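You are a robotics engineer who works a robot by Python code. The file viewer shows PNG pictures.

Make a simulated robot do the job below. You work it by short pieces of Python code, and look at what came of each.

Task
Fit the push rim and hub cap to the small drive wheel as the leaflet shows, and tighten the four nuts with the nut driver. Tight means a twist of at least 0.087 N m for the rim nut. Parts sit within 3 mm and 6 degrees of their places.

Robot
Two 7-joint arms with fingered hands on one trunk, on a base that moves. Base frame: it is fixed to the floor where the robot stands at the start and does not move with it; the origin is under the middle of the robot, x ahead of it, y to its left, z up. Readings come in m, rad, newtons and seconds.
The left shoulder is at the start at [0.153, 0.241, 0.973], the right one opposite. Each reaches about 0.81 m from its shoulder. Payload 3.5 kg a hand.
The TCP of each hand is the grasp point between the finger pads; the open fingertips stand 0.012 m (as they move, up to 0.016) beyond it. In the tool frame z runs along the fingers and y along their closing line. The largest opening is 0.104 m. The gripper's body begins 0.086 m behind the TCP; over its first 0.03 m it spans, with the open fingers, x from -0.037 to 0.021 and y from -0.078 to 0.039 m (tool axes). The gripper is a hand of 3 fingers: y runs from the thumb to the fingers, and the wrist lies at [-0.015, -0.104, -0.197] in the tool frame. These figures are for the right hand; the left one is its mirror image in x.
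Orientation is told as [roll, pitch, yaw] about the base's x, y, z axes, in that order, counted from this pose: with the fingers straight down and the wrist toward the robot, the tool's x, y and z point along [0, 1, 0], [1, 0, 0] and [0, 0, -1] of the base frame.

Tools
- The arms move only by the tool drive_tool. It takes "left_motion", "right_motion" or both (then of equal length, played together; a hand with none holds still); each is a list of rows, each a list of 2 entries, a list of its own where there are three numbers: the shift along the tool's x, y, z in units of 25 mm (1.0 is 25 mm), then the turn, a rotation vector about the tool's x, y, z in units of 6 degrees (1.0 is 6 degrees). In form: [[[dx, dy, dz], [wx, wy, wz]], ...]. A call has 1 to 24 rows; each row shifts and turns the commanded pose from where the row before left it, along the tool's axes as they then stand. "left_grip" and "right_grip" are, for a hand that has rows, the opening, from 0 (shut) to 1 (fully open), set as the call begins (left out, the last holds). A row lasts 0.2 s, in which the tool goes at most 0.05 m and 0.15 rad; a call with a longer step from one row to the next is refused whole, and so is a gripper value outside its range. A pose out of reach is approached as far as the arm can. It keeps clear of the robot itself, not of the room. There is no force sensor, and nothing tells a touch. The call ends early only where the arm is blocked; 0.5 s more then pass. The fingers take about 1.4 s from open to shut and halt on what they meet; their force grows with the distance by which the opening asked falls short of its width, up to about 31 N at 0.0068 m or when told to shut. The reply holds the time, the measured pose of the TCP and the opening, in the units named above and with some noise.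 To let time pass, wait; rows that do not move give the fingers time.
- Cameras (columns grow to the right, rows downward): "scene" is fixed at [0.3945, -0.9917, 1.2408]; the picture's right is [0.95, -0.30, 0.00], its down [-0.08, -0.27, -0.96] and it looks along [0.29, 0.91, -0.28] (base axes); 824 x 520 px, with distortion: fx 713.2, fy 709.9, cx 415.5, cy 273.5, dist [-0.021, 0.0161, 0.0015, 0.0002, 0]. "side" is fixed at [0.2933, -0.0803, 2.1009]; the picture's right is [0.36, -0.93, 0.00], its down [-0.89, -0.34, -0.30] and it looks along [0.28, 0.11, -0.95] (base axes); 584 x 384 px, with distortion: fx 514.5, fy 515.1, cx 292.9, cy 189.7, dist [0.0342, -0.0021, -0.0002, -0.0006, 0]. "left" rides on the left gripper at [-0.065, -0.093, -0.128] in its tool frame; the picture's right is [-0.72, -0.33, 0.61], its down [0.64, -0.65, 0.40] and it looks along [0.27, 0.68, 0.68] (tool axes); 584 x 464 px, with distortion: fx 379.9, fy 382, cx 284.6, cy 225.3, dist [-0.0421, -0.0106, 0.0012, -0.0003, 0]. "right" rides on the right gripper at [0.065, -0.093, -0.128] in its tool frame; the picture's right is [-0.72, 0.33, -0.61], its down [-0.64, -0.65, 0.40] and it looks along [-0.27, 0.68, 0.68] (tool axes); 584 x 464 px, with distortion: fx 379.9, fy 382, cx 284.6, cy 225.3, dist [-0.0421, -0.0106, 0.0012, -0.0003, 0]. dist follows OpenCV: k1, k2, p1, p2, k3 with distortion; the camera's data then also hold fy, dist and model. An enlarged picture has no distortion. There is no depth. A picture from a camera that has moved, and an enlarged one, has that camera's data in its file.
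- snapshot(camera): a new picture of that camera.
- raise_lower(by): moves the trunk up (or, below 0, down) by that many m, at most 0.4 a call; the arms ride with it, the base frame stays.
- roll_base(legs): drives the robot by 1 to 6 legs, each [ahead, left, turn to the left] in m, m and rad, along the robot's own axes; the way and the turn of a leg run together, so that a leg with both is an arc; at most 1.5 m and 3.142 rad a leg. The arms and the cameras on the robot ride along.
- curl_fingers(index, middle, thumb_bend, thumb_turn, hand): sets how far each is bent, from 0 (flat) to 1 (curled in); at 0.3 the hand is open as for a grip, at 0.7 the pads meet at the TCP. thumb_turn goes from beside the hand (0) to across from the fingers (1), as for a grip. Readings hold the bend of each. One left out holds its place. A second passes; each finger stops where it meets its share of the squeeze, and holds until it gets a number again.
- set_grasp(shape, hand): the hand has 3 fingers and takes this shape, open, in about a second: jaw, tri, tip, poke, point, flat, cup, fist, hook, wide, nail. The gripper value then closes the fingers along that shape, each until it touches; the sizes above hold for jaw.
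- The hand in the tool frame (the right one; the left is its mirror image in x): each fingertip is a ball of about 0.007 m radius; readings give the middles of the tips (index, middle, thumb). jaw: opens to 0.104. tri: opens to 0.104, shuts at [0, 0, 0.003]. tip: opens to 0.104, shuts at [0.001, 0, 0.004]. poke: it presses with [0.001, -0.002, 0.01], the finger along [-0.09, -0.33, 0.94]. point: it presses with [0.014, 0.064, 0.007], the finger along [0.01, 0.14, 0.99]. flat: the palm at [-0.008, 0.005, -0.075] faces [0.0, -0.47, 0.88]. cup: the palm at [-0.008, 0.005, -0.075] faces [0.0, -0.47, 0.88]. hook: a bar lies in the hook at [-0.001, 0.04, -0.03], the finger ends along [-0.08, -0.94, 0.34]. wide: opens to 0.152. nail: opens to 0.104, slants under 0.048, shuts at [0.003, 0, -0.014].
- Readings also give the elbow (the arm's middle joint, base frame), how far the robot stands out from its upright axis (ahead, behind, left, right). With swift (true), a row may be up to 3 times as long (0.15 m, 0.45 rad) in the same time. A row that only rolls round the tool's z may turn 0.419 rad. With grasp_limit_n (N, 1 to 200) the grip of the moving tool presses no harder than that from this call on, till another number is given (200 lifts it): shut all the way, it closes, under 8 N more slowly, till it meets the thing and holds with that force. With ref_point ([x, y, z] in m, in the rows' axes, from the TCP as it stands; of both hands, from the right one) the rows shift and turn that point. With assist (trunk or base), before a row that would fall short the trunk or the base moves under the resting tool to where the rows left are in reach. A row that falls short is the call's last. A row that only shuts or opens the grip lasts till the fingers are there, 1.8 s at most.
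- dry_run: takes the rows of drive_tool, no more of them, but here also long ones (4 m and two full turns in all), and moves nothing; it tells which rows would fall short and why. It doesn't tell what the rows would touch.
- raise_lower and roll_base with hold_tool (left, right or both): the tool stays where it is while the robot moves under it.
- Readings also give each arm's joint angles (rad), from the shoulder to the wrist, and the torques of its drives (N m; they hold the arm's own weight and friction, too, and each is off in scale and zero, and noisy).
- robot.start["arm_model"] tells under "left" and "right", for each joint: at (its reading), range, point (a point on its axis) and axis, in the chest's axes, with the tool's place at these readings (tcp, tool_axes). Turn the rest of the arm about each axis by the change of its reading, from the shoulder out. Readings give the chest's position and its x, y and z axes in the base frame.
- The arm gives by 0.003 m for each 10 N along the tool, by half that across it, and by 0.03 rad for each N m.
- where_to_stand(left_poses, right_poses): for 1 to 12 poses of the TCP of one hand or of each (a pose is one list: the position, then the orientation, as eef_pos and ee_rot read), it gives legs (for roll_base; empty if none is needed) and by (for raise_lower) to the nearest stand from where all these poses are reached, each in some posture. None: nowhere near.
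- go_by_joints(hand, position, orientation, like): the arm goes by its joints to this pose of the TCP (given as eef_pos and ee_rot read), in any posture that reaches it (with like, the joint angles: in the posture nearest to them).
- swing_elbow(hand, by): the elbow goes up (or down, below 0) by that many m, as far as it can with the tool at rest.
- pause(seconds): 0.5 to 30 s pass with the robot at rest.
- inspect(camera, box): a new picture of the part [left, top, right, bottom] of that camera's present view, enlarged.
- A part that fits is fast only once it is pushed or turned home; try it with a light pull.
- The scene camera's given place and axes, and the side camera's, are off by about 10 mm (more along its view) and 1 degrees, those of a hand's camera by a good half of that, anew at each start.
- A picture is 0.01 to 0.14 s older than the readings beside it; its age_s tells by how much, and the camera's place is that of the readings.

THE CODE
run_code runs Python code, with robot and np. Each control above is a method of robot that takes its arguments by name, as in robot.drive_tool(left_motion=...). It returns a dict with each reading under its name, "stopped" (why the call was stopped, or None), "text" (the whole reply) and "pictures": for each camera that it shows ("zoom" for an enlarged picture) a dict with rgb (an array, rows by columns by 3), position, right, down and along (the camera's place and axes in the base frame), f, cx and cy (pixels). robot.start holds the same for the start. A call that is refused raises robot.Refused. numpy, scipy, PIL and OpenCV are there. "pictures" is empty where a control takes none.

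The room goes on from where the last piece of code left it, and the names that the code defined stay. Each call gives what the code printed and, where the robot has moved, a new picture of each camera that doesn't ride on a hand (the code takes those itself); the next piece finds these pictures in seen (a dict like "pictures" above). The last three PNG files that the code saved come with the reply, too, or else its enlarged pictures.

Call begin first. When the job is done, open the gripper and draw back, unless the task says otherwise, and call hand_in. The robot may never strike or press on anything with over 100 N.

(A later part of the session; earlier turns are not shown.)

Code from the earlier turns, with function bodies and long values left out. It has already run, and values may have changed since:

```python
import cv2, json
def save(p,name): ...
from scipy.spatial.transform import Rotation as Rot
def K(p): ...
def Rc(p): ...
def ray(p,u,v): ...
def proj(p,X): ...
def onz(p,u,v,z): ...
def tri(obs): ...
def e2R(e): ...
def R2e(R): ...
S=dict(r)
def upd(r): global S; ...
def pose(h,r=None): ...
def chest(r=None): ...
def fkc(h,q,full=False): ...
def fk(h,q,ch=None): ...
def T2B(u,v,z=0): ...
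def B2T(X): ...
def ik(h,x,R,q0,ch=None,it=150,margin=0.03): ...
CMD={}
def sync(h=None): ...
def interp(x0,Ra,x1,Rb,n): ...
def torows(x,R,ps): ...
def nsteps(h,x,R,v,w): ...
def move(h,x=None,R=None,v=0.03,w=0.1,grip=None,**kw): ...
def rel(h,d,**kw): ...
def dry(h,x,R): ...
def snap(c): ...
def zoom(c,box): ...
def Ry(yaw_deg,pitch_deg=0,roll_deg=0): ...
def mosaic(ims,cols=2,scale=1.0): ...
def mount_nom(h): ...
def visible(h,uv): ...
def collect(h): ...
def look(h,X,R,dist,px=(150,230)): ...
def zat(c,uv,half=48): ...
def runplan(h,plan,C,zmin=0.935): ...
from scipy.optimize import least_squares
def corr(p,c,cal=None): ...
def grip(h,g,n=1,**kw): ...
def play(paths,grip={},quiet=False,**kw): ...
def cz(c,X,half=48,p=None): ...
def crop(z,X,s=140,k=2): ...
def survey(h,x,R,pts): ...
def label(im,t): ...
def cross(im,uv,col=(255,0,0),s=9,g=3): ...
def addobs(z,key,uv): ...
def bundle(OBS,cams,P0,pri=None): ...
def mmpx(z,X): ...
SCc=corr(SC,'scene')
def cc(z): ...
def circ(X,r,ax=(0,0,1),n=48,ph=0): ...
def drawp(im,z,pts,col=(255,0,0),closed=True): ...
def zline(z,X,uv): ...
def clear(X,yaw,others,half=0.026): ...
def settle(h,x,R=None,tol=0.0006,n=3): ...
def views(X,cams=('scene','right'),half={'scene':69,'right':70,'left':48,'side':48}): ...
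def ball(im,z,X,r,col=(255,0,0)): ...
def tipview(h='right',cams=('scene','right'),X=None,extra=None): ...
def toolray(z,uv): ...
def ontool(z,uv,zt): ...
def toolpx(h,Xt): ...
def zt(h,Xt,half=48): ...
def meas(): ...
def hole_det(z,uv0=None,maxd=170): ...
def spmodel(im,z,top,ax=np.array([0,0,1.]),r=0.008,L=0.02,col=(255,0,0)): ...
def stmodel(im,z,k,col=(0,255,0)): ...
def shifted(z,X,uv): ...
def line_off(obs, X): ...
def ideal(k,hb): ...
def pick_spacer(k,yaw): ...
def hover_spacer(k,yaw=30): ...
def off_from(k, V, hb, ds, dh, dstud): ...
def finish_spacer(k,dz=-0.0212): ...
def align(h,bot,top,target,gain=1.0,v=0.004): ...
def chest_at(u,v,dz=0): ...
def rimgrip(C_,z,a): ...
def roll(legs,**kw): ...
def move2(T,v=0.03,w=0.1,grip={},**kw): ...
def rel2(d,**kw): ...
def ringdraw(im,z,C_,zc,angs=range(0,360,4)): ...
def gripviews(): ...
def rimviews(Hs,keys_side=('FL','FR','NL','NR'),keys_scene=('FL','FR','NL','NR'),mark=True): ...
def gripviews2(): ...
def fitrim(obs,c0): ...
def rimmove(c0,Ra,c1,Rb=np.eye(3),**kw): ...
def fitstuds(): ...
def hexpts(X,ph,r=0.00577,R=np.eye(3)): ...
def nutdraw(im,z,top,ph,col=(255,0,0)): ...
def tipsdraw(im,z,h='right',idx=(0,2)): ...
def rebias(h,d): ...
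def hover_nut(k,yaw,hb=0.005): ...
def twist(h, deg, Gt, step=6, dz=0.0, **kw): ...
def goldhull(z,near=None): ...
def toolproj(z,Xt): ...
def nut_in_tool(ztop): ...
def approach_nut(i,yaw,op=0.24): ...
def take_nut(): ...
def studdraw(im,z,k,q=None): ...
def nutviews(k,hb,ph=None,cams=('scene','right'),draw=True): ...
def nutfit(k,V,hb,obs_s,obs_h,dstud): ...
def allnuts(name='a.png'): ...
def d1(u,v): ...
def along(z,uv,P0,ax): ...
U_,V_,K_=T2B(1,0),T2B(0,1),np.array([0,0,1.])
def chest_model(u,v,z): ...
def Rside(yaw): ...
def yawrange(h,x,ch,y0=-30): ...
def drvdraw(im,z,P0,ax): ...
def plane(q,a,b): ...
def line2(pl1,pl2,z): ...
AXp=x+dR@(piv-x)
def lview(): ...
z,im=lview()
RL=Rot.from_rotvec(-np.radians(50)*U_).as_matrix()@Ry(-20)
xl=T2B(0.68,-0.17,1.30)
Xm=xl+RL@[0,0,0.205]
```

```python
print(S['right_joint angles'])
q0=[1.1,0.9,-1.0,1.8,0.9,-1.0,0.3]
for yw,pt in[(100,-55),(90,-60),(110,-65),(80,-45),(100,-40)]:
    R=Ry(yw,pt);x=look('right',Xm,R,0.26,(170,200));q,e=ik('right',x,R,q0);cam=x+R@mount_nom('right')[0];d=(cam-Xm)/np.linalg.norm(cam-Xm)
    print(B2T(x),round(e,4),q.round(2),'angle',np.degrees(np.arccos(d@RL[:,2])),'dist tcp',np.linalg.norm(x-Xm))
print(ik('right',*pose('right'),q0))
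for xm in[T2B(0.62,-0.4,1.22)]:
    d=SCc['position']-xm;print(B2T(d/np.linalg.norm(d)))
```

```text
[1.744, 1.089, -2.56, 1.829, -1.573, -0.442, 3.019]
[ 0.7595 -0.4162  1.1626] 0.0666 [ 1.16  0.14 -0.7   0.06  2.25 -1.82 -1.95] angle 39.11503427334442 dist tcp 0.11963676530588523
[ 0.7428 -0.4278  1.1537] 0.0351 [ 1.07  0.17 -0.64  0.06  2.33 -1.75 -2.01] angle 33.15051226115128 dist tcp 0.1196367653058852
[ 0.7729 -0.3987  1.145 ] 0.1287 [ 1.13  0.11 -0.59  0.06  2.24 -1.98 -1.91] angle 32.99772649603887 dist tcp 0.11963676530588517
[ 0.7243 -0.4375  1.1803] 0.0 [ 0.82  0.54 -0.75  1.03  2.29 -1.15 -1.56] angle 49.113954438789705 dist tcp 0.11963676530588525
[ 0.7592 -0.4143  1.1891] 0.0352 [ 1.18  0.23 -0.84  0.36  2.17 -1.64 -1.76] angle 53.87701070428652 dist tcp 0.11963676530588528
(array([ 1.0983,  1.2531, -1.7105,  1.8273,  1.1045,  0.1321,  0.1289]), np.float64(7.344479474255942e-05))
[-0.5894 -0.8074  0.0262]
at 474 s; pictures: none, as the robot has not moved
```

```python
move('left',T2B(0.68,-0.12,1.30),Ry(-20),v=0.02)
x=T2B(0.66,-0.66,1.17);R=Ry(40,0);q,e=ik('right',x,R,q0);print(q.round(2),e)
r=upd(robot.go_by_joints(hand='right',position=x.tolist(),orientation=R2e(R).tolist(),like=q.tolist()));print(r['stopped'],S['right_joint angles'],S['right_eef_pos'],x);CMD['right']=(x,R)
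xl=T2B(0.66,-0.20,1.30);RL=Rot.from_rotvec(-np.radians(55)*U_).as_matrix()@Ry(-20);Xm=xl+RL@[0,0,0.205];print(B2T(Xm),dry('left',xl,RL))
for yw,pt,px in[(80,-55,(170,200)),(80,-50,(220,120)),(70,-50,(200,100)),(85,-45,(260,80)),(75,-45,(300,70))]:
    R=Ry(yw,pt);x=look('right',Xm,R,0.27,px);q,e=ik('right',x,R,S['right_joint angles']);cam=x+R@mount_nom('right')[0];d=(cam-Xm)/np.linalg.norm(cam-Xm)
    print(B2T(x),round(e,4),q.round(2),'angle',np.degrees(np.arccos(d@RL[:,2])),'dist tcp',np.linalg.norm(x-Xm))
```

```text
left at [0.6889 0.0463 1.3011] [0.0, -0.003, -0.106] err mm [ 0.1 -1.8  1.1] deg [-0.02 -0.17 -0.07] gap 0.0157
[ 0.93  1.23 -1.03  1.73  1.55 -0.91 -0.32] 7.566647025884127e-06
None [0.942, 1.232, -1.047, 1.731, 1.55, -0.89, -0.319] [0.799, -0.4797, 1.1699] [ 0.8001 -0.4807  1.17  ]
[ 0.66   -0.3679  1.1824] every row is in reach
left fingertips at the last pose, as now bent (base frame): [[0.7, -0.042, 1.31], [0.704, -0.032, 1.297], [0.671, -0.037, 1.294]]
[ 0.7024 -0.4888  1.1765] 0.0001 [ 0.74  0.61 -0.71  0.95  2.53 -1.31 -1.76] angle 34.55260916964968 dist tcp 0.12821133418442338
[ 0.7131 -0.4867  1.1235] 0.0 [ 0.8   0.49 -0.75  0.67  2.44 -1.39 -1.87] angle 25.912670797679485 dist tcp 0.1428256894707243
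[ 0.7087 -0.4991  1.1231] 0.0 [ 0.61  0.63 -0.66  1.02  2.47 -1.1  -1.8 ] angle 27.998610910431992 dist tcp 0.15195438184532356
[ 0.721  -0.4803  1.0963] 0.0097 [ 1.04  0.25 -0.8   0.06  2.3  -1.63 -2.08] angle 22.118657608939515 dist tcp 0.15415799651248716
[ 0.6879 -0.4793  1.0744] 0.0001 [ 0.62  0.57 -0.74  0.93  2.4  -1.15 -1.86] angle 22.796773281217135 dist tcp 0.15768884963105229
at 481 s; pictures: scene, side
```

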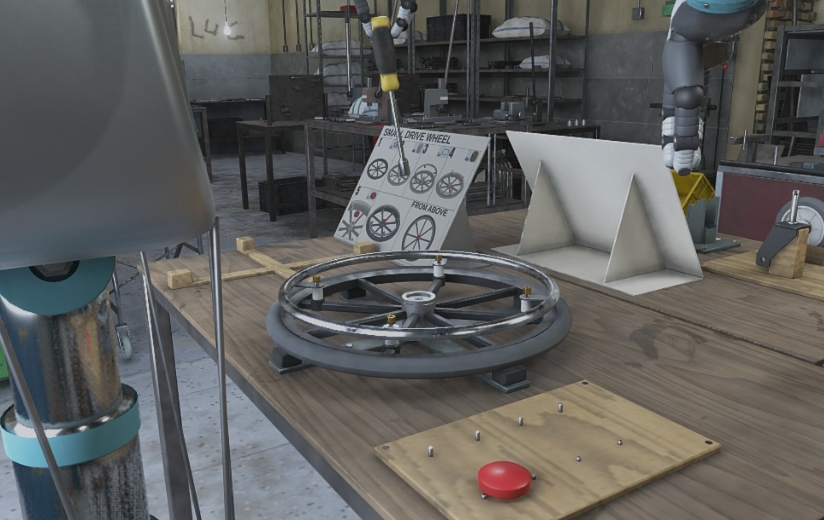

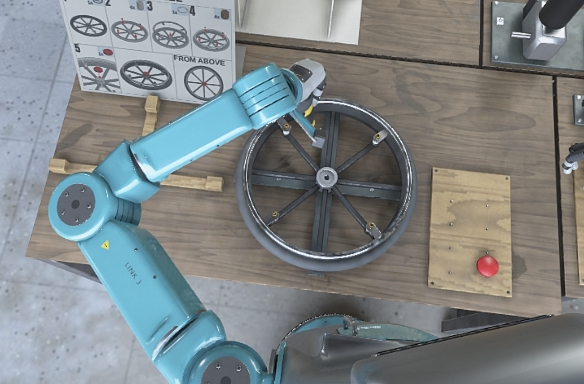

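```python
print(S['left_finger_gap'],S['left_fingertips'],S['left_bend'])
x,R=pose('left')
save(mosaic([lview()[1],cz('right',x,48)]),'a.png');save(cz('scene',x+[0,0,-0.06],110),'b.png')
```

```text
0.0153 [[-0.0093, 0.0143, 0.0042], [0.0077, 0.0139, 0.0041], [0.0004, -0.0186, 0.0035]] [0.64, 0.65, 0.61, 1.0]
at 481 s; pictures: a.png, b.png
```

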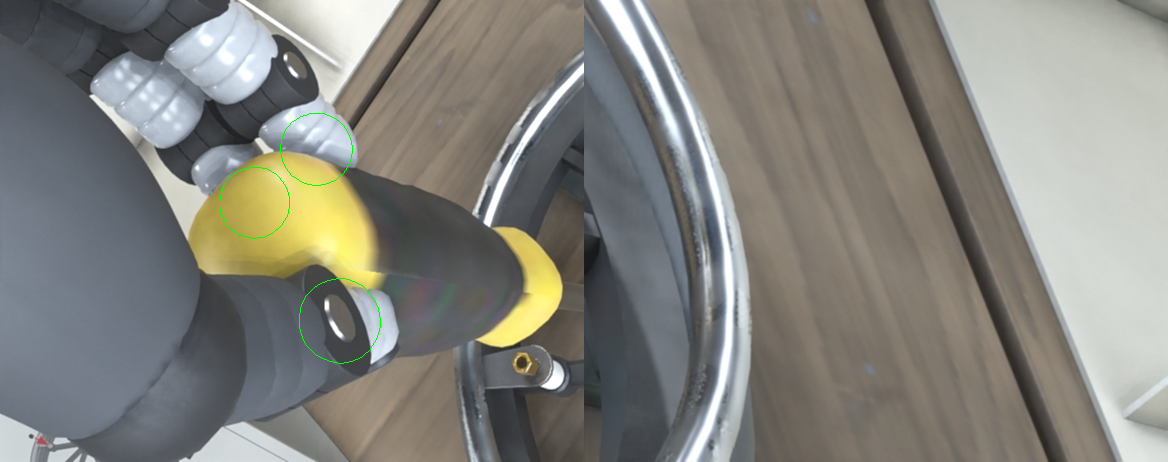

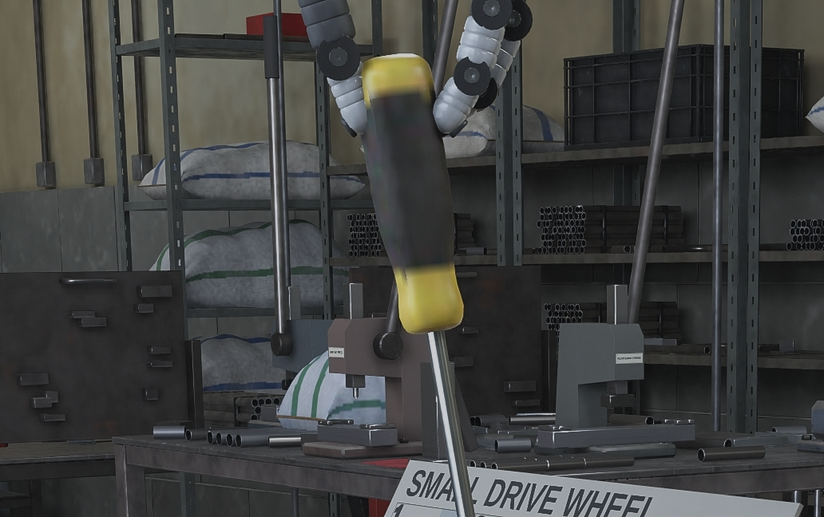

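```python
move('left',T2B(0.68,-0.30,1.24),Ry(0),v=0.012);print(S['left_finger_gap'],S['left_fingertips'])
move('right',T2B(0.66,-0.58,1.15),Ry(0),grip=0.6)
x,R=pose('left');Xd=x+[0,0,-0.11]
Z1=[cz('scene',Xd,140),cz('right',Xd,200)]
save(Z1[0],'a.png');save(snap('right'),'b.png')
```

```text
left at [ 0.7335 -0.1265  1.2395] [-0.003, -0.003, 0.241] err mm [ 1.1  0.1 -0.5] deg [-0.13 -0.21 -0.19] gap 0.0153
0.0153 [[-0.0093, 0.0143, 0.0042], [0.0077, 0.0139, 0.0041], [0.0004, -0.0186, 0.0035]]
right at [ 0.7808 -0.403   1.1494] [0.003, 0.001, 0.242] err mm [ 0.1  0.1 -0.6] deg [ 0.15  0.1  -0.13] gap 0.0621
at 487 s; pictures: scene, side, a.png, b.png
```

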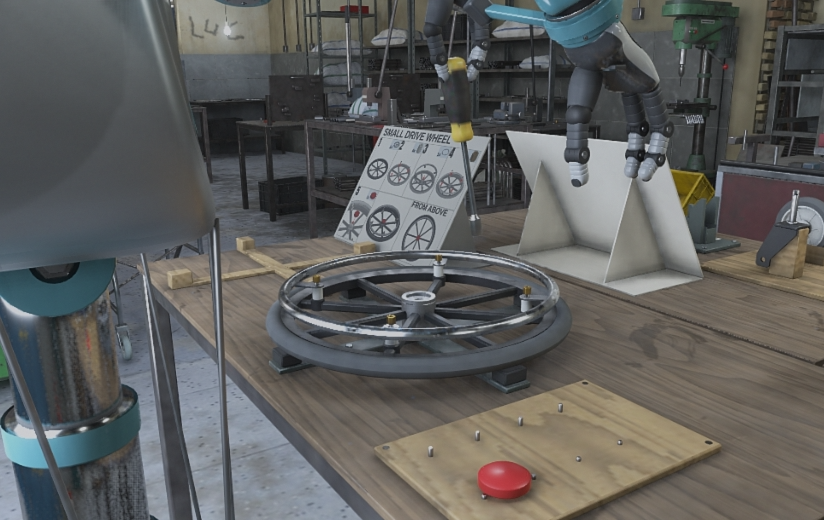

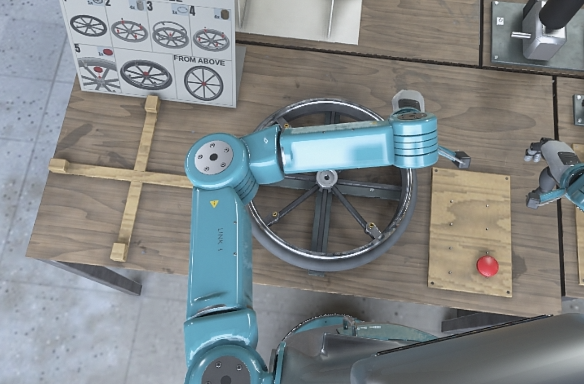

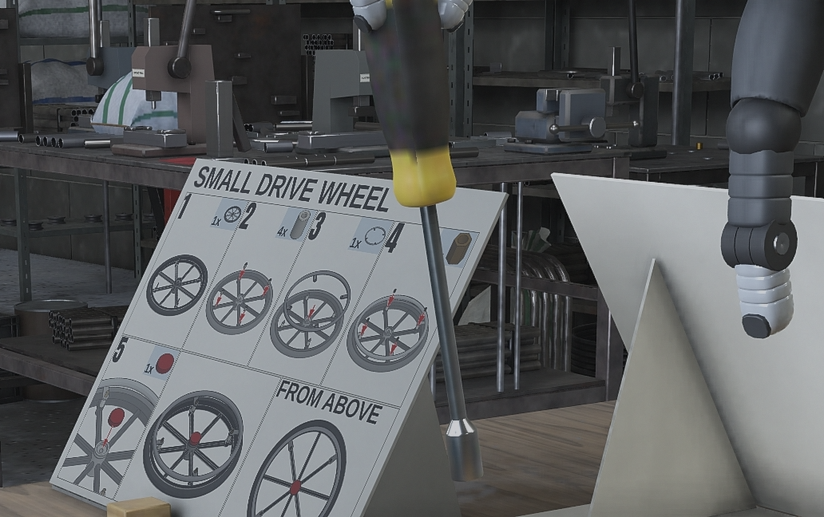

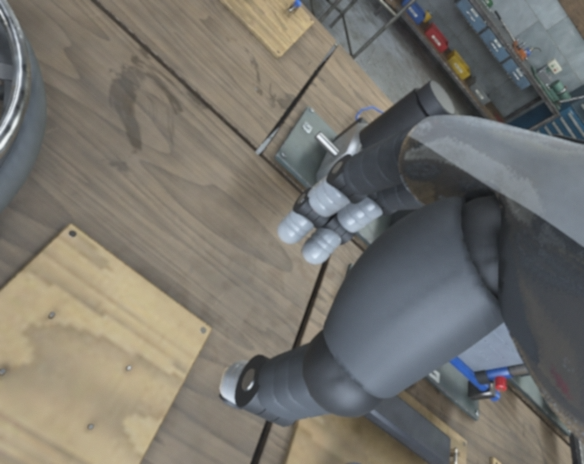

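```python
move('right',T2B(0.62,-0.42,1.17),Rside(0),v=0.02,w=0.08);move('right',T2B(0.60,-0.30,1.175),Rside(0),v=0.02);print(S['right_joint angles'])
Z1=[cz('scene',Xd,140)];pr=snap('right')
save(Z1[0],'a.png');save(pr,'b.png');print(S['left_finger_gap'])
```

```text
right at [ 0.7027 -0.2589  1.168 ] [-1.577, 0.001, 1.816] err mm [-0.5 -1.4 -2. ] deg [ 0.03 -0.36  0.05] gap 0.0621
right at [ 0.6545 -0.1467  1.1745] [-1.575, -0.001, 1.814] err mm [-0.3 -0.8 -0.5] deg [ 0.11 -0.22 -0.07] gap 0.0621
[0.747, 0.504, -1.714, 2.035, -0.984, -0.998, 0.136]
0.0153
at 495 s; pictures: scene, side, a.png, b.png
```

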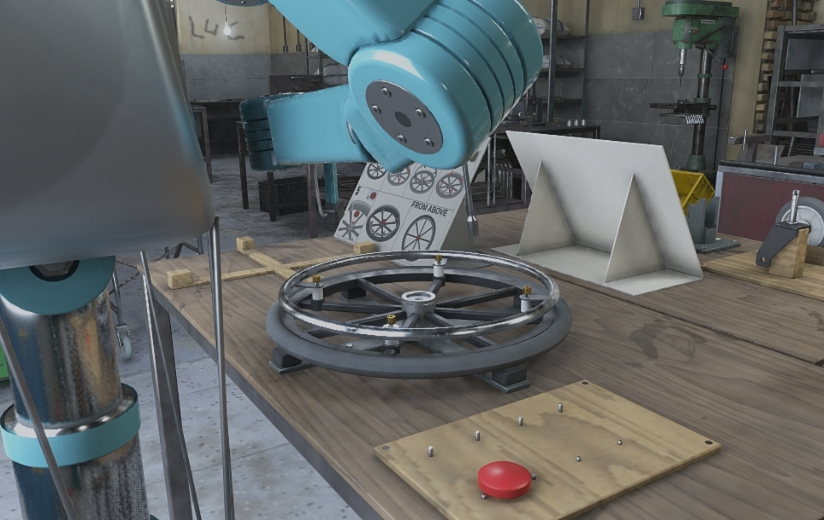

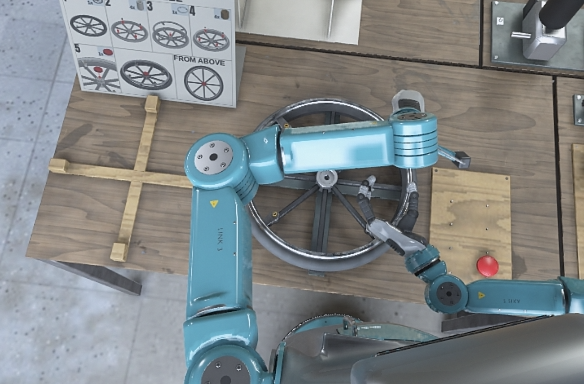

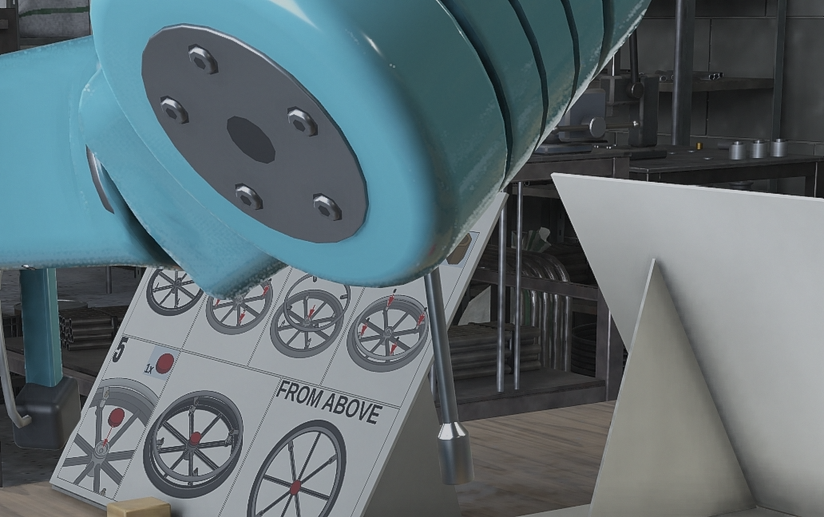

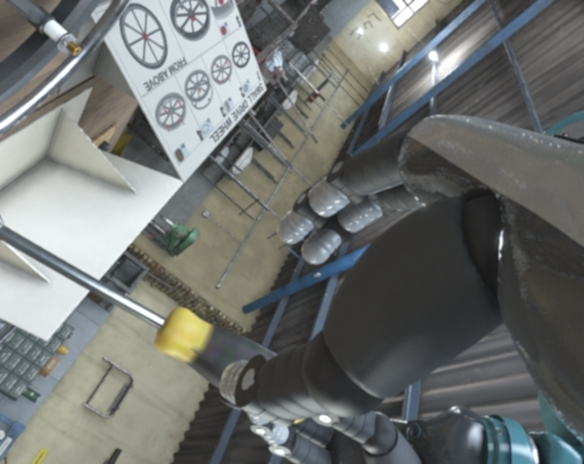

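```python
def axisfrom(zs,ls,pr,lr,mouthpx):
    P0,a=line2(plane(cc(zs),*ls),plane(corr(pr,'right'),*lr),1.1);t,e=along(cc(zs),mouthpx,P0,a);m=P0+a*t
    print('mouth',B2T(m),'axis',B2T(a),'tilt',np.degrees(np.arccos(a[2])).round(1),round(e,4));return m,a
mouth,a=axisfrom(Z1[0],((432,275),(449,422)),pr,((162,322),(5,235)),(457,481))
x,R=pose('left');print('in left tool',R.T@(mouth-x),R.T@a,'at s=.205',R.T@(mouth+a*0.205-x))
dR=Rot.from_rotvec(np.cross(a,K_)).as_matrix();xc,Rl=CMD['left'];move('left',xc,dR@Rl,w=0.03)
Z1=[cz('scene',Xd,140)];pr=snap('right')
save(Z1[0],'a.png');save(pr,'b.png');print(S['left_finger_gap'])
```

```text
mouth [ 0.6959 -0.3149  1.0303] axis [-0.0781  0.1012  0.9918] tilt 7.3 0.0005
in left tool [-0.0136  0.0138  0.2096] [ 0.096  -0.0735 -0.9927] at s=.205 [ 0.006  -0.0013  0.0061]
left at [ 0.732  -0.1261  1.2413] [0.098, 0.078, 0.246] err mm [-0.4  0.5  1.3] deg [-0.19 -0.05 -0.12] gap 0.0153
0.0153
at 496 s; pictures: scene, side, a.png, b.png
```

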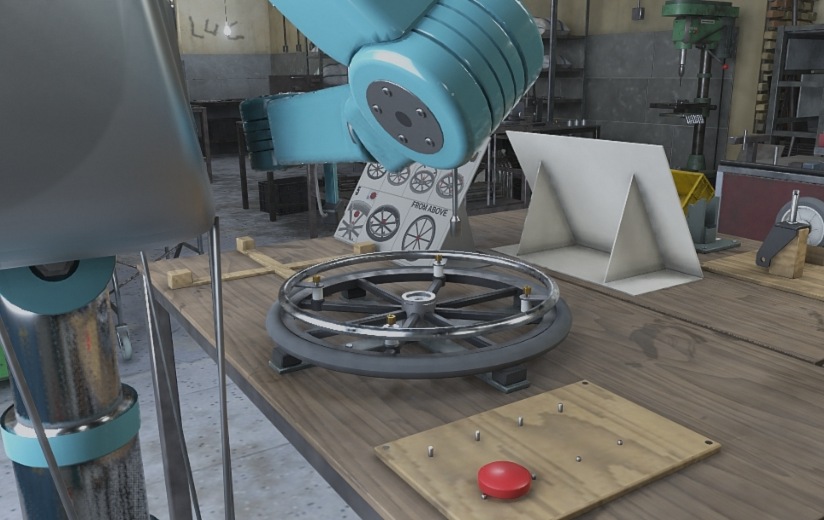

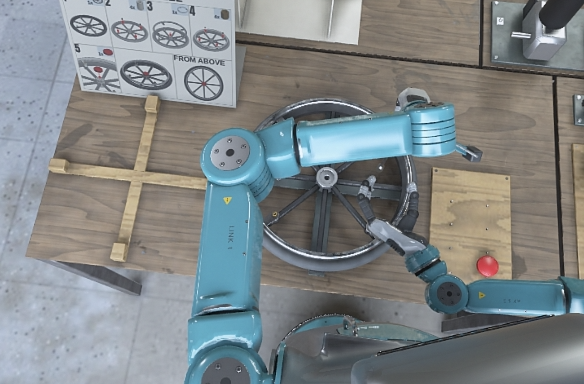

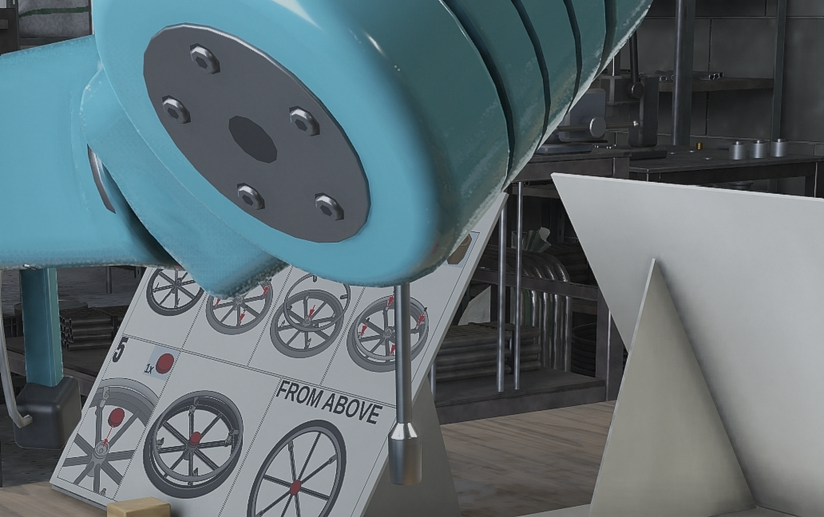

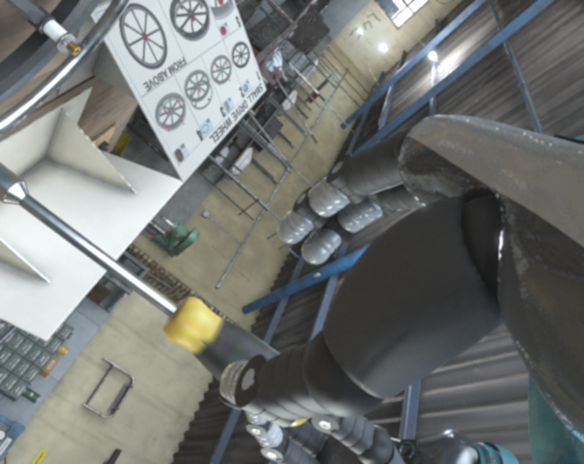

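```python
mouth,a=axisfrom(Z1[0],((401,285),(404,422)),pr,((172,309),(25,199)),(405,482))
Xg=mouth+a*0.162;Rr=Rside(0);tg=Xg-Rr@[0.002,-0.001,0.004]
move('right',tg+T2B(-0.05,0),Rr,v=0.012,quiet=True);move('right',tg,Rr,v=0.008)
z=zt('right',[0.01,0,0],130);im=z['rgb'].copy();drvdraw(im,z,mouth,a);tipsdraw(im,z,idx=(0,1,2))
save(mosaic([lview()[1],im]),'a.png')
```

```text
mouth [ 0.6814 -0.2959  1.0283] axis [-0.0391 -0.0118  0.9992] tilt 2.3 0.0001
right at [ 0.7224 -0.1273  1.1913] [-1.575, -0.001, 1.816] err mm [-0.6 -1.7 -0.8] deg [ 0.11 -0.22  0.05] gap 0.0621
at 499 s; pictures: scene, side, a.png
```

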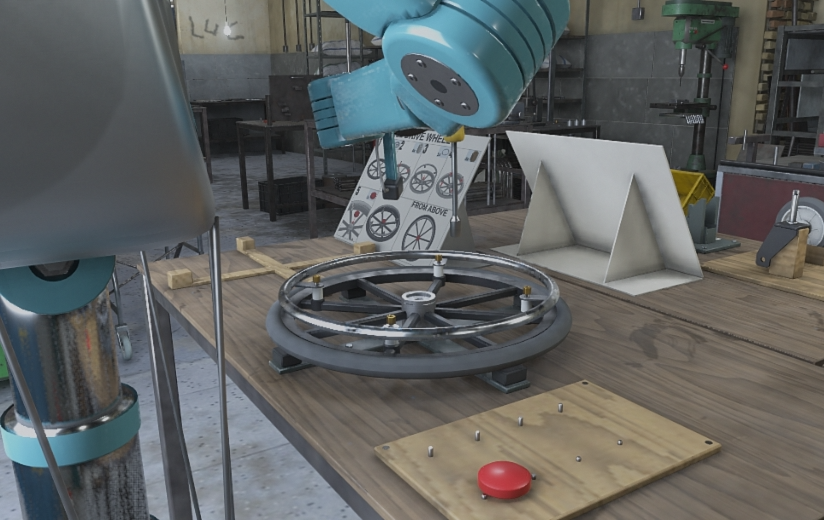

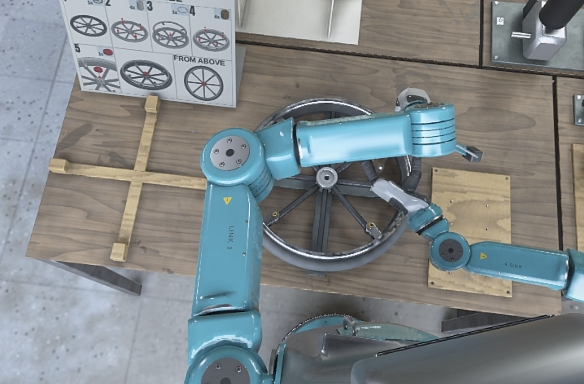

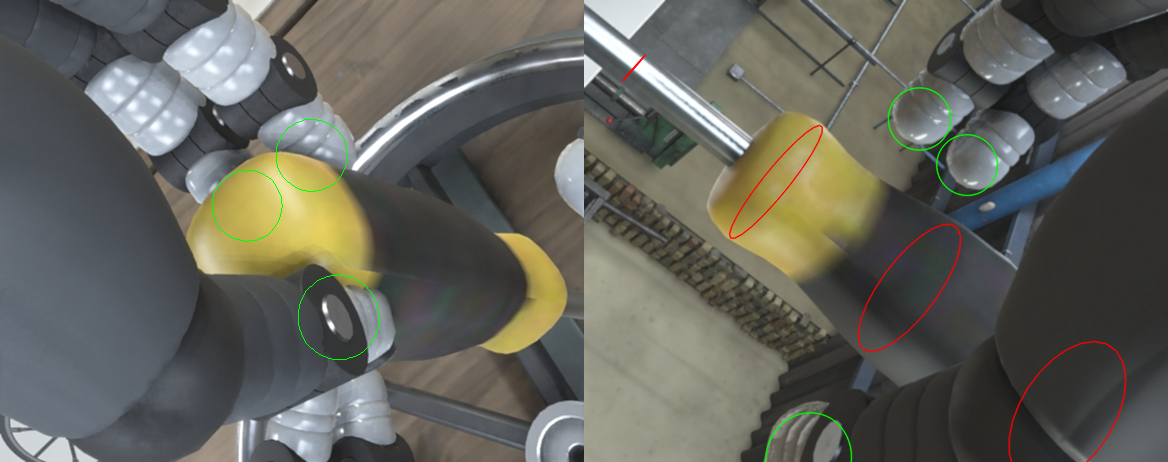

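```python
grip('right',0.0,grasp_limit_n=7);print(S['right_finger_gap'],S['right_fingertips'])
grip('left',0.0,n=2,grasp_limit_n=8)
grip('right',0.0,n=3,grasp_limit_n=17);print(S['right_finger_gap'],S['right_fingertips'],S['left_finger_gap'])
save(zt('right',[0.01,0,0],130),'b.png')
assert S['right_finger_gap']>0.018
grip('left',0.55);upd(robot.pause(seconds=1));print(S['right_finger_gap'],S['right_fingertips'])
rel('left',[0,0,0.06],v=0.012,quiet=True);move('left',T2B(0.66,-0.12,1.31),Ry(0),quiet=True)
print(S['right_finger_gap'],S['right_fingertips'])
x,R=pose('right');Z2=[cz('side',x+[0,0,0.04],48),zt('right',[0.01,0,0],130)];save(mosaic(Z2),'a.png')
```

```text
0.0252 [[0.0082, 0.0173, 0.0043], [-0.0097, 0.0189, 0.0039], [-0.0001, -0.0201, 0.0031]]
0.0225 [[0.0079, 0.0146, 0.0041], [-0.0087, 0.0182, 0.0046], [0.0001, -0.0216, 0.0031]] 0.0177
0.0221 [[0.0079, 0.0146, 0.0041], [-0.0087, 0.0182, 0.0046], [0.0001, -0.0216, 0.0031]]
0.0218 [[0.0088, 0.015, 0.0049], [-0.0087, 0.0182, 0.0046], [0.0009, -0.0216, 0.0029]]
at 509 s; pictures: scene, side, b.png, a.png
```

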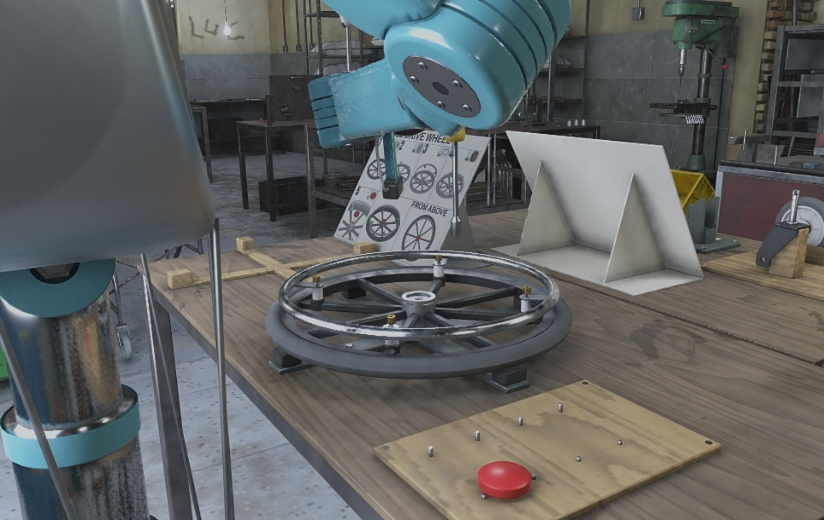

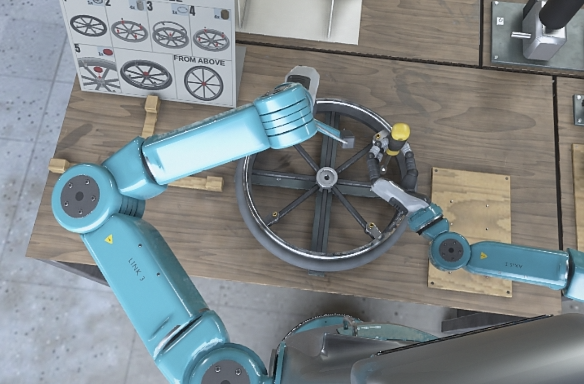

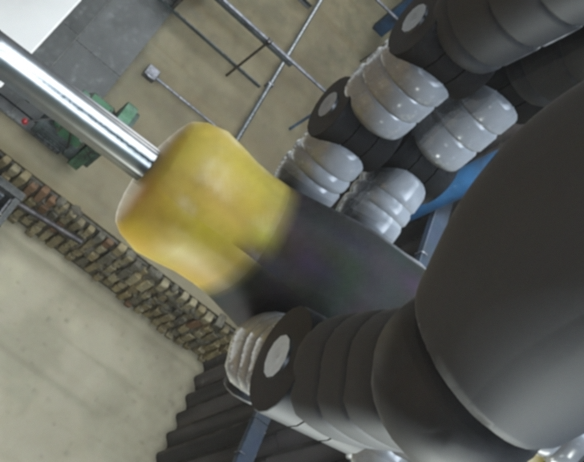

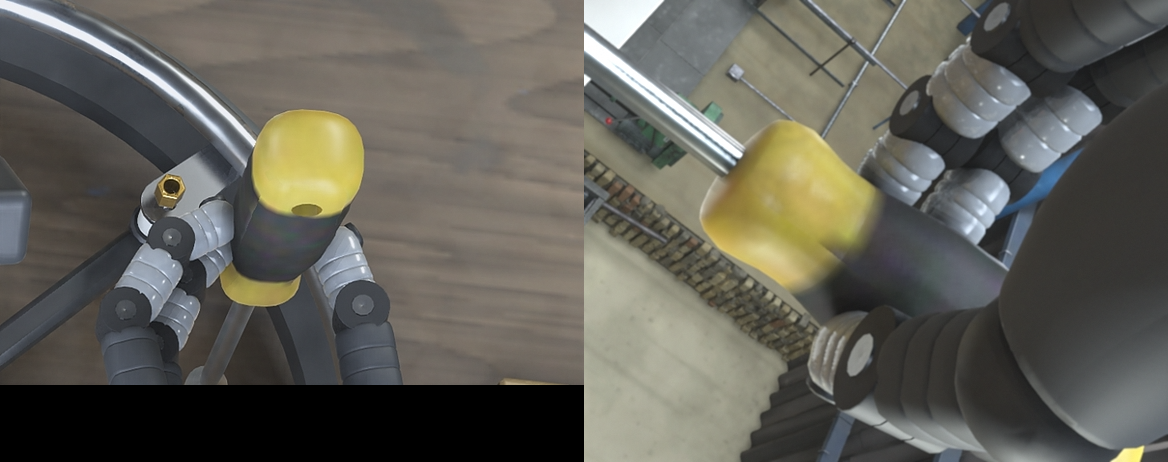

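```python
xr0,Rr0=CMD['right'][0].copy(),CMD['right'][1].copy()
Rt=Rot.from_rotvec(np.radians(60)*U_).as_matrix()@Rside(0);xt=T2B(0.68,-0.42,1.22);Xm=xt+Rt@[0.164,0,0.006];print(B2T(Xm),dry('right',xt,Rt))
for yw,pt,px in[(-80,-55,(170,200)),(-80,-50,(220,120)),(-70,-50,(200,100)),(-75,-45,(300,70))]:
    R=Ry(yw,pt);x=look('left',Xm,R,0.27,px);q,e=ik('left',x,R,S['left_joint angles']);cam=x+R@mount_nom('left')[0];d=(cam-Xm)/np.linalg.norm(cam-Xm)
    print(B2T(x),round(e,4),q.round(2),'angle',np.degrees(np.arccos(d@Rt[:,0])),'dist tcp',np.linalg.norm(x-Xm))
```

```text
[ 0.686 -0.278  1.138] every row is in reach
right fingertips at the last pose, as now bent (base frame): [[0.76, -0.228, 1.228], [0.764, -0.24, 1.239], [0.766, -0.252, 1.201]]
[ 0.7283 -0.1571  1.1319] 0.0001 [ 1.13  0.36 -2.24  0.3   0.76  1.57  0.94] angle 29.843655813043846 dist tcp 0.1281642449158966
[ 0.739  -0.1592  1.079 ] 0.0254 [ 1.02  0.25 -2.36  0.06  0.83  1.59  0.97] angle 21.23081869860785 dist tcp 0.14280373144391756
[ 0.7346 -0.1469  1.0786] 0.0001 [ 1.09  0.46 -2.1   0.52  0.68  1.29  0.81] angle 23.864627791087695 dist tcp 0.1519291536052512
[ 0.7138 -0.1666  1.0299] 0.0048 [ 1.01  0.32 -2.25  0.29  0.72  1.37  0.83] angle 19.645577532294357 dist tcp 0.1576944056445315
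at 509 s; pictures: scene, side
```

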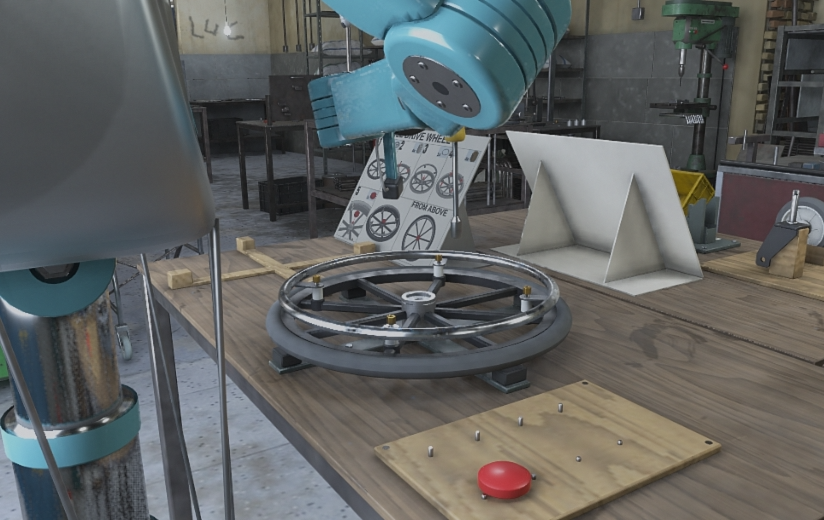

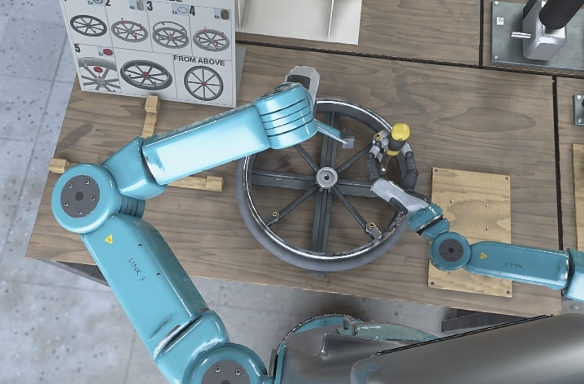

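```python
Rt=Rot.from_rotvec(np.radians(65)*U_).as_matrix()@Rside(0);xt=T2B(0.65,-0.43,1.27);Xm=xt+Rt@[0.164,0,0.006]
R=Ry(-70,-48);x=look('left',Xm,R,0.27,(200,130));print(B2T(x),dry('left',x,R),dry('right',xt,Rt))
move('left',x+T2B(0,0.04,0.03),R,v=0.02)
move('right',xt,Rt,v=0.012,w=0.06)
move('left',x,R,v=0.02)
SK=cz('left',Xm,48);save(SK,'a.png');save(snap('left'),'b.png');print(S['right_finger_gap'],S['right_fingertips'])
```

```text
[ 0.6914 -0.1501  1.1595] every row is in reach
left fingertips at the last pose, as now bent (base frame): [[0.714, -0.006, 1.185], [0.727, 0.004, 1.184], [0.693, 0.04, 1.131]] every row is in reach
right fingertips at the last pose, as now bent (base frame): [[0.734, -0.245, 1.279], [0.737, -0.259, 1.289], [0.739, -0.267, 1.25]]
left at [0.697  0.0604 1.1907] [-0.001, -0.838, -0.975] err mm [-0.5 -0.   1.2] deg [-0.03  0.02  0.09] gap 0.0567
right at [ 0.7341 -0.2605  1.2699] [-1.581, -1.127, 1.827] err mm [-0.6 -0.5 -0.1] deg [-0.35 -0.35  0.15] gap 0.0218
left at [0.7054 0.0228 1.1627] [-0.003, -0.838, -0.976] err mm [-1.8  1.2  3.2] deg [-0.08  0.09 -0.05] gap 0.0567
0.0218 [[0.0088, 0.015, 0.0049], [-0.0087, 0.0182, 0.0046], [-0.0002, -0.0209, 0.0029]]
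at 518 s; pictures: scene, side, a.png, b.png
```

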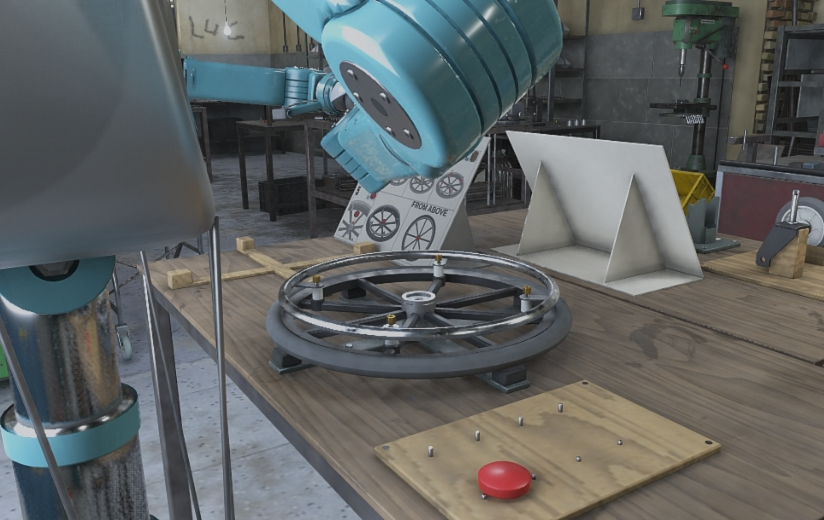

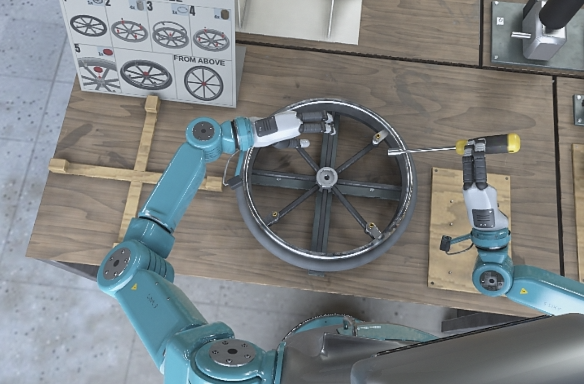

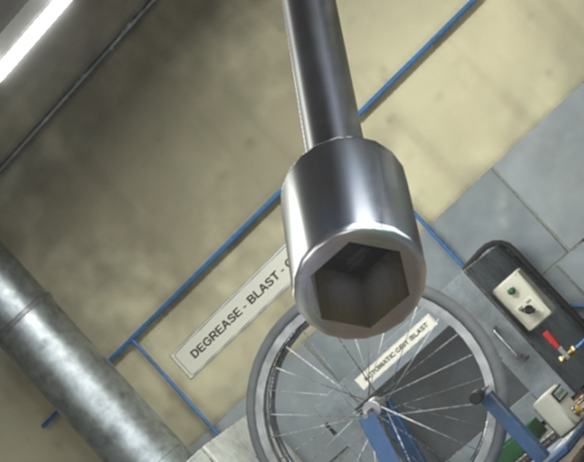

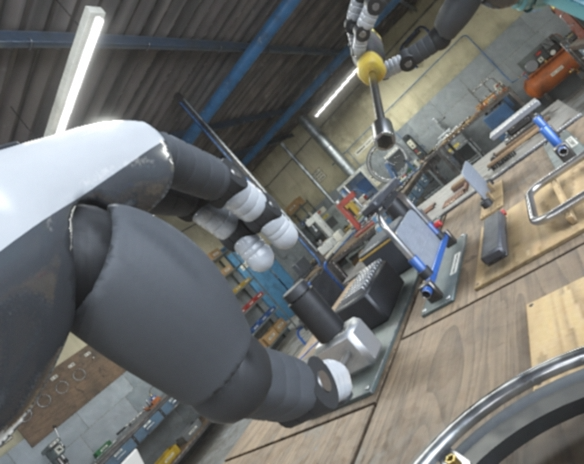

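```python
cs=[(349,241),(400,250),(410,295),(371,328),(321,320),(311,275)]
x,R=pose('right');q=cc(SK)
def res(p):
    Rr=R@Rot.from_rotvec(p[3:6]).as_matrix();out=[]
    for sg in[1]:
        for i,uv in enumerate(cs):
            a=sgn*i*np.pi/3;X=p[:3]+Rr@np.array([0,np.cos(a),np.sin(a)])*0.006;out+=list(proj(q,X)-uv)
    return np.r_[out,(Rr[:,0]-R[:,0])*30]
best=None
for sgn in(1,-1):
    for a0 in np.arange(0,6.28,1.0):
        s=least_squares(res,np.r_[Xm,a0,0,0],x_scale=[1e-3]*3+[0.1]*3)
        if best is None or s.cost<best[0]:best=(s.cost,s.x,sgn)
c0,p,sgn=best;Rr=Rot.from_rotvec(p[3:6]).as_matrix();print(c0,sgn,R.T@(p[:3]-x),'axis in tool',Rr[:,0],'corner dir',Rr[:,1],np.degrees(np.arctan2(Rr[2,1],Rr[1,1]))%60)
print('outer/across corners',134/ (np.linalg.norm(np.array(cs[2])-cs[5])), 0.012*134/np.linalg.norm(np.array(cs[2])-cs[5]))
move('left',T2B(0.66,-0.10,1.31),Ry(0),v=0.02,quiet=True)
move('right',xr0,Rr0,v=0.012,w=0.06);print(S['right_finger_gap'],S['right_fingertips'],S['right_joint angles'])
x,R=pose('right');Z1=[cz('scene',x+[0,0,-0.1],140)];pr=snap('right');Z2=cz('side',x+[0,0,0.0],48)
save(Z1[0],'a.png');save(pr,'b.png');save(Z2,'c.png')
```

```text
1.6994578667187463 -1 [ 0.157  -0.0123  0.0091] axis in tool [ 0.9998 -0.0159 -0.0138] corner dir [ 0.0065  0.8551 -0.5183] 28.77767586342226
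outer/across corners 1.3267326732673268 0.01592079207920792
right at [ 0.7194 -0.1254  1.1932] [-1.573, 0.008, 1.818] err mm [-3.6  0.2  1.1] deg [-0.41 -0.23  0.16] gap 0.0212
0.0212 [[0.0075, 0.015, 0.0035], [-0.0095, 0.0179, 0.0045], [0.001, -0.0212, 0.003]] [0.85, 0.482, -1.609, 1.908, -0.852, -0.843, 0.157]
at 526 s; pictures: scene, side, a.png, b.png, c.png
```

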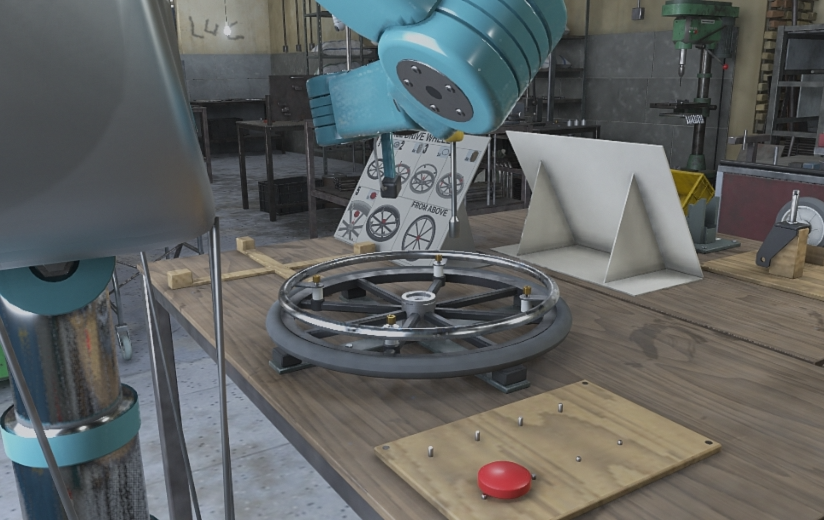

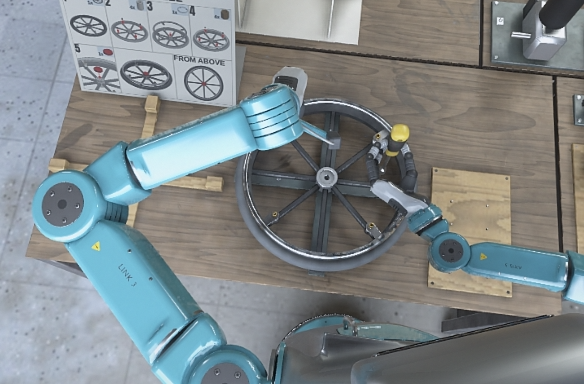

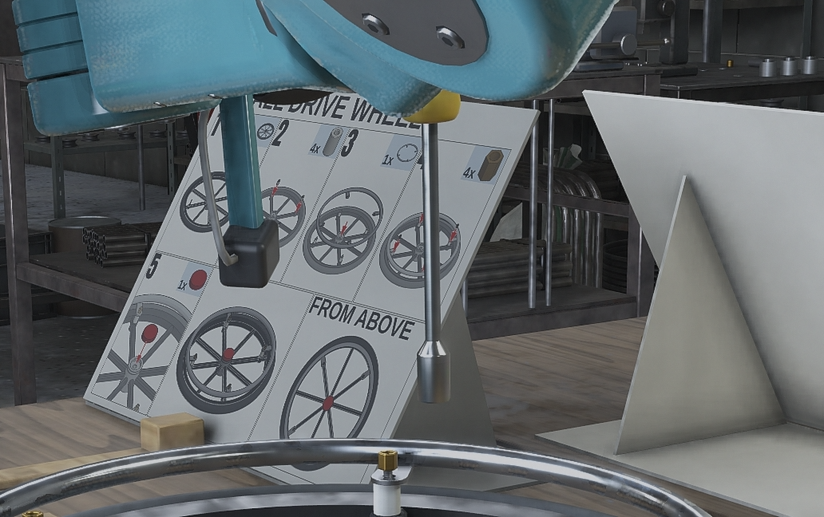

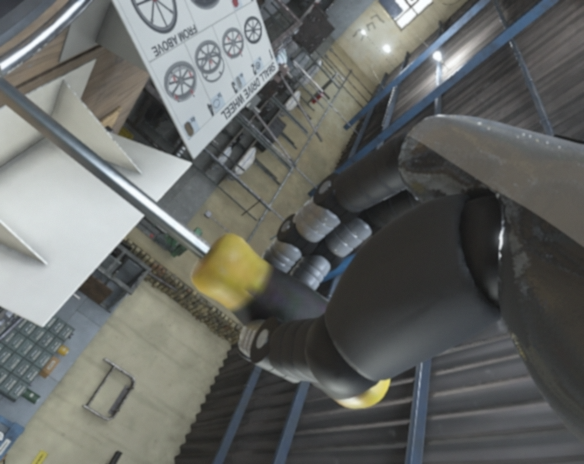

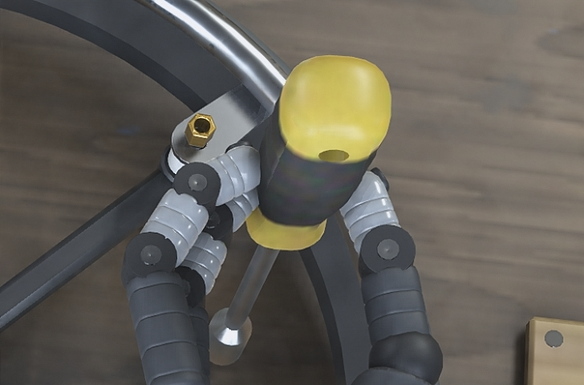

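```python
mouth,a=axisfrom(Z1[0],((429,126),(433,340)),pr,((206,250),(5,90)),(434,399))
P0,a2=line2(plane(cc(Z1[0]),(429,126),(433,340)),plane(cc(Z2),(268,252),(236,322)),1.1);t,e=along(cc(Z1[0]),(434,399),P0,a2);print('with side',B2T(P0+a2*t),B2T(a2))
print('top',along(cc(Z2),(337,95),mouth,a))
Xg=mouth+a*0.186;RL=Rot.from_rotvec(np.cross(K_,a)).as_matrix()@Ry(8)
move('left',Xg+a*0.085,RL,grip=0.5,v=0.02);move('left',Xg+a*0.04,RL,v=0.01)
def lview2(zs):
    z,im=lview()
    for s_,a_,b_ in zs:
        t=np.linspace(0,2*np.pi,48);P=np.c_[a_*np.sign(np.cos(t))*np.abs(np.cos(t))**0.75,b_*np.sign(np.sin(t))*np.abs(np.sin(t))**0.75,np.full(48,s_)]
        cv2.polylines(im,[toolproj(z,P).round().astype(np.int32)],True,(255,0,0),1)
    return im
save(mosaic([lview2([(0.226-0.212,0.0165,0.0138),(0.226-0.133,0.0134,0.0125)]),zt('right',[-0.03,0,0],130)]),'a.png')
```

```text
mouth [ 0.6736 -0.3043  1.0303] axis [-0.009   0.0251  0.9996] tilt 1.5 0.0
with side [ 0.6759 -0.3012  1.0294] [-0.0139  0.0181  0.9997]
top (np.float64(0.2286880643133918), np.float64(0.002597096094654971))
left at [ 0.7206 -0.1242  1.303 ] [-0.026, -0.002, 0.384] err mm [-2.6  2.1  1.8] deg [-0.07  0.18 -0.  ] gap 0.0525
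left at [ 0.7226 -0.1292  1.2574] [-0.026, -0.004, 0.384] err mm [-1.3 -1.9  1.2] deg [-0.02  0.08 -0.  ] gap 0.0525
at 530 s; pictures: scene, side, a.png
```

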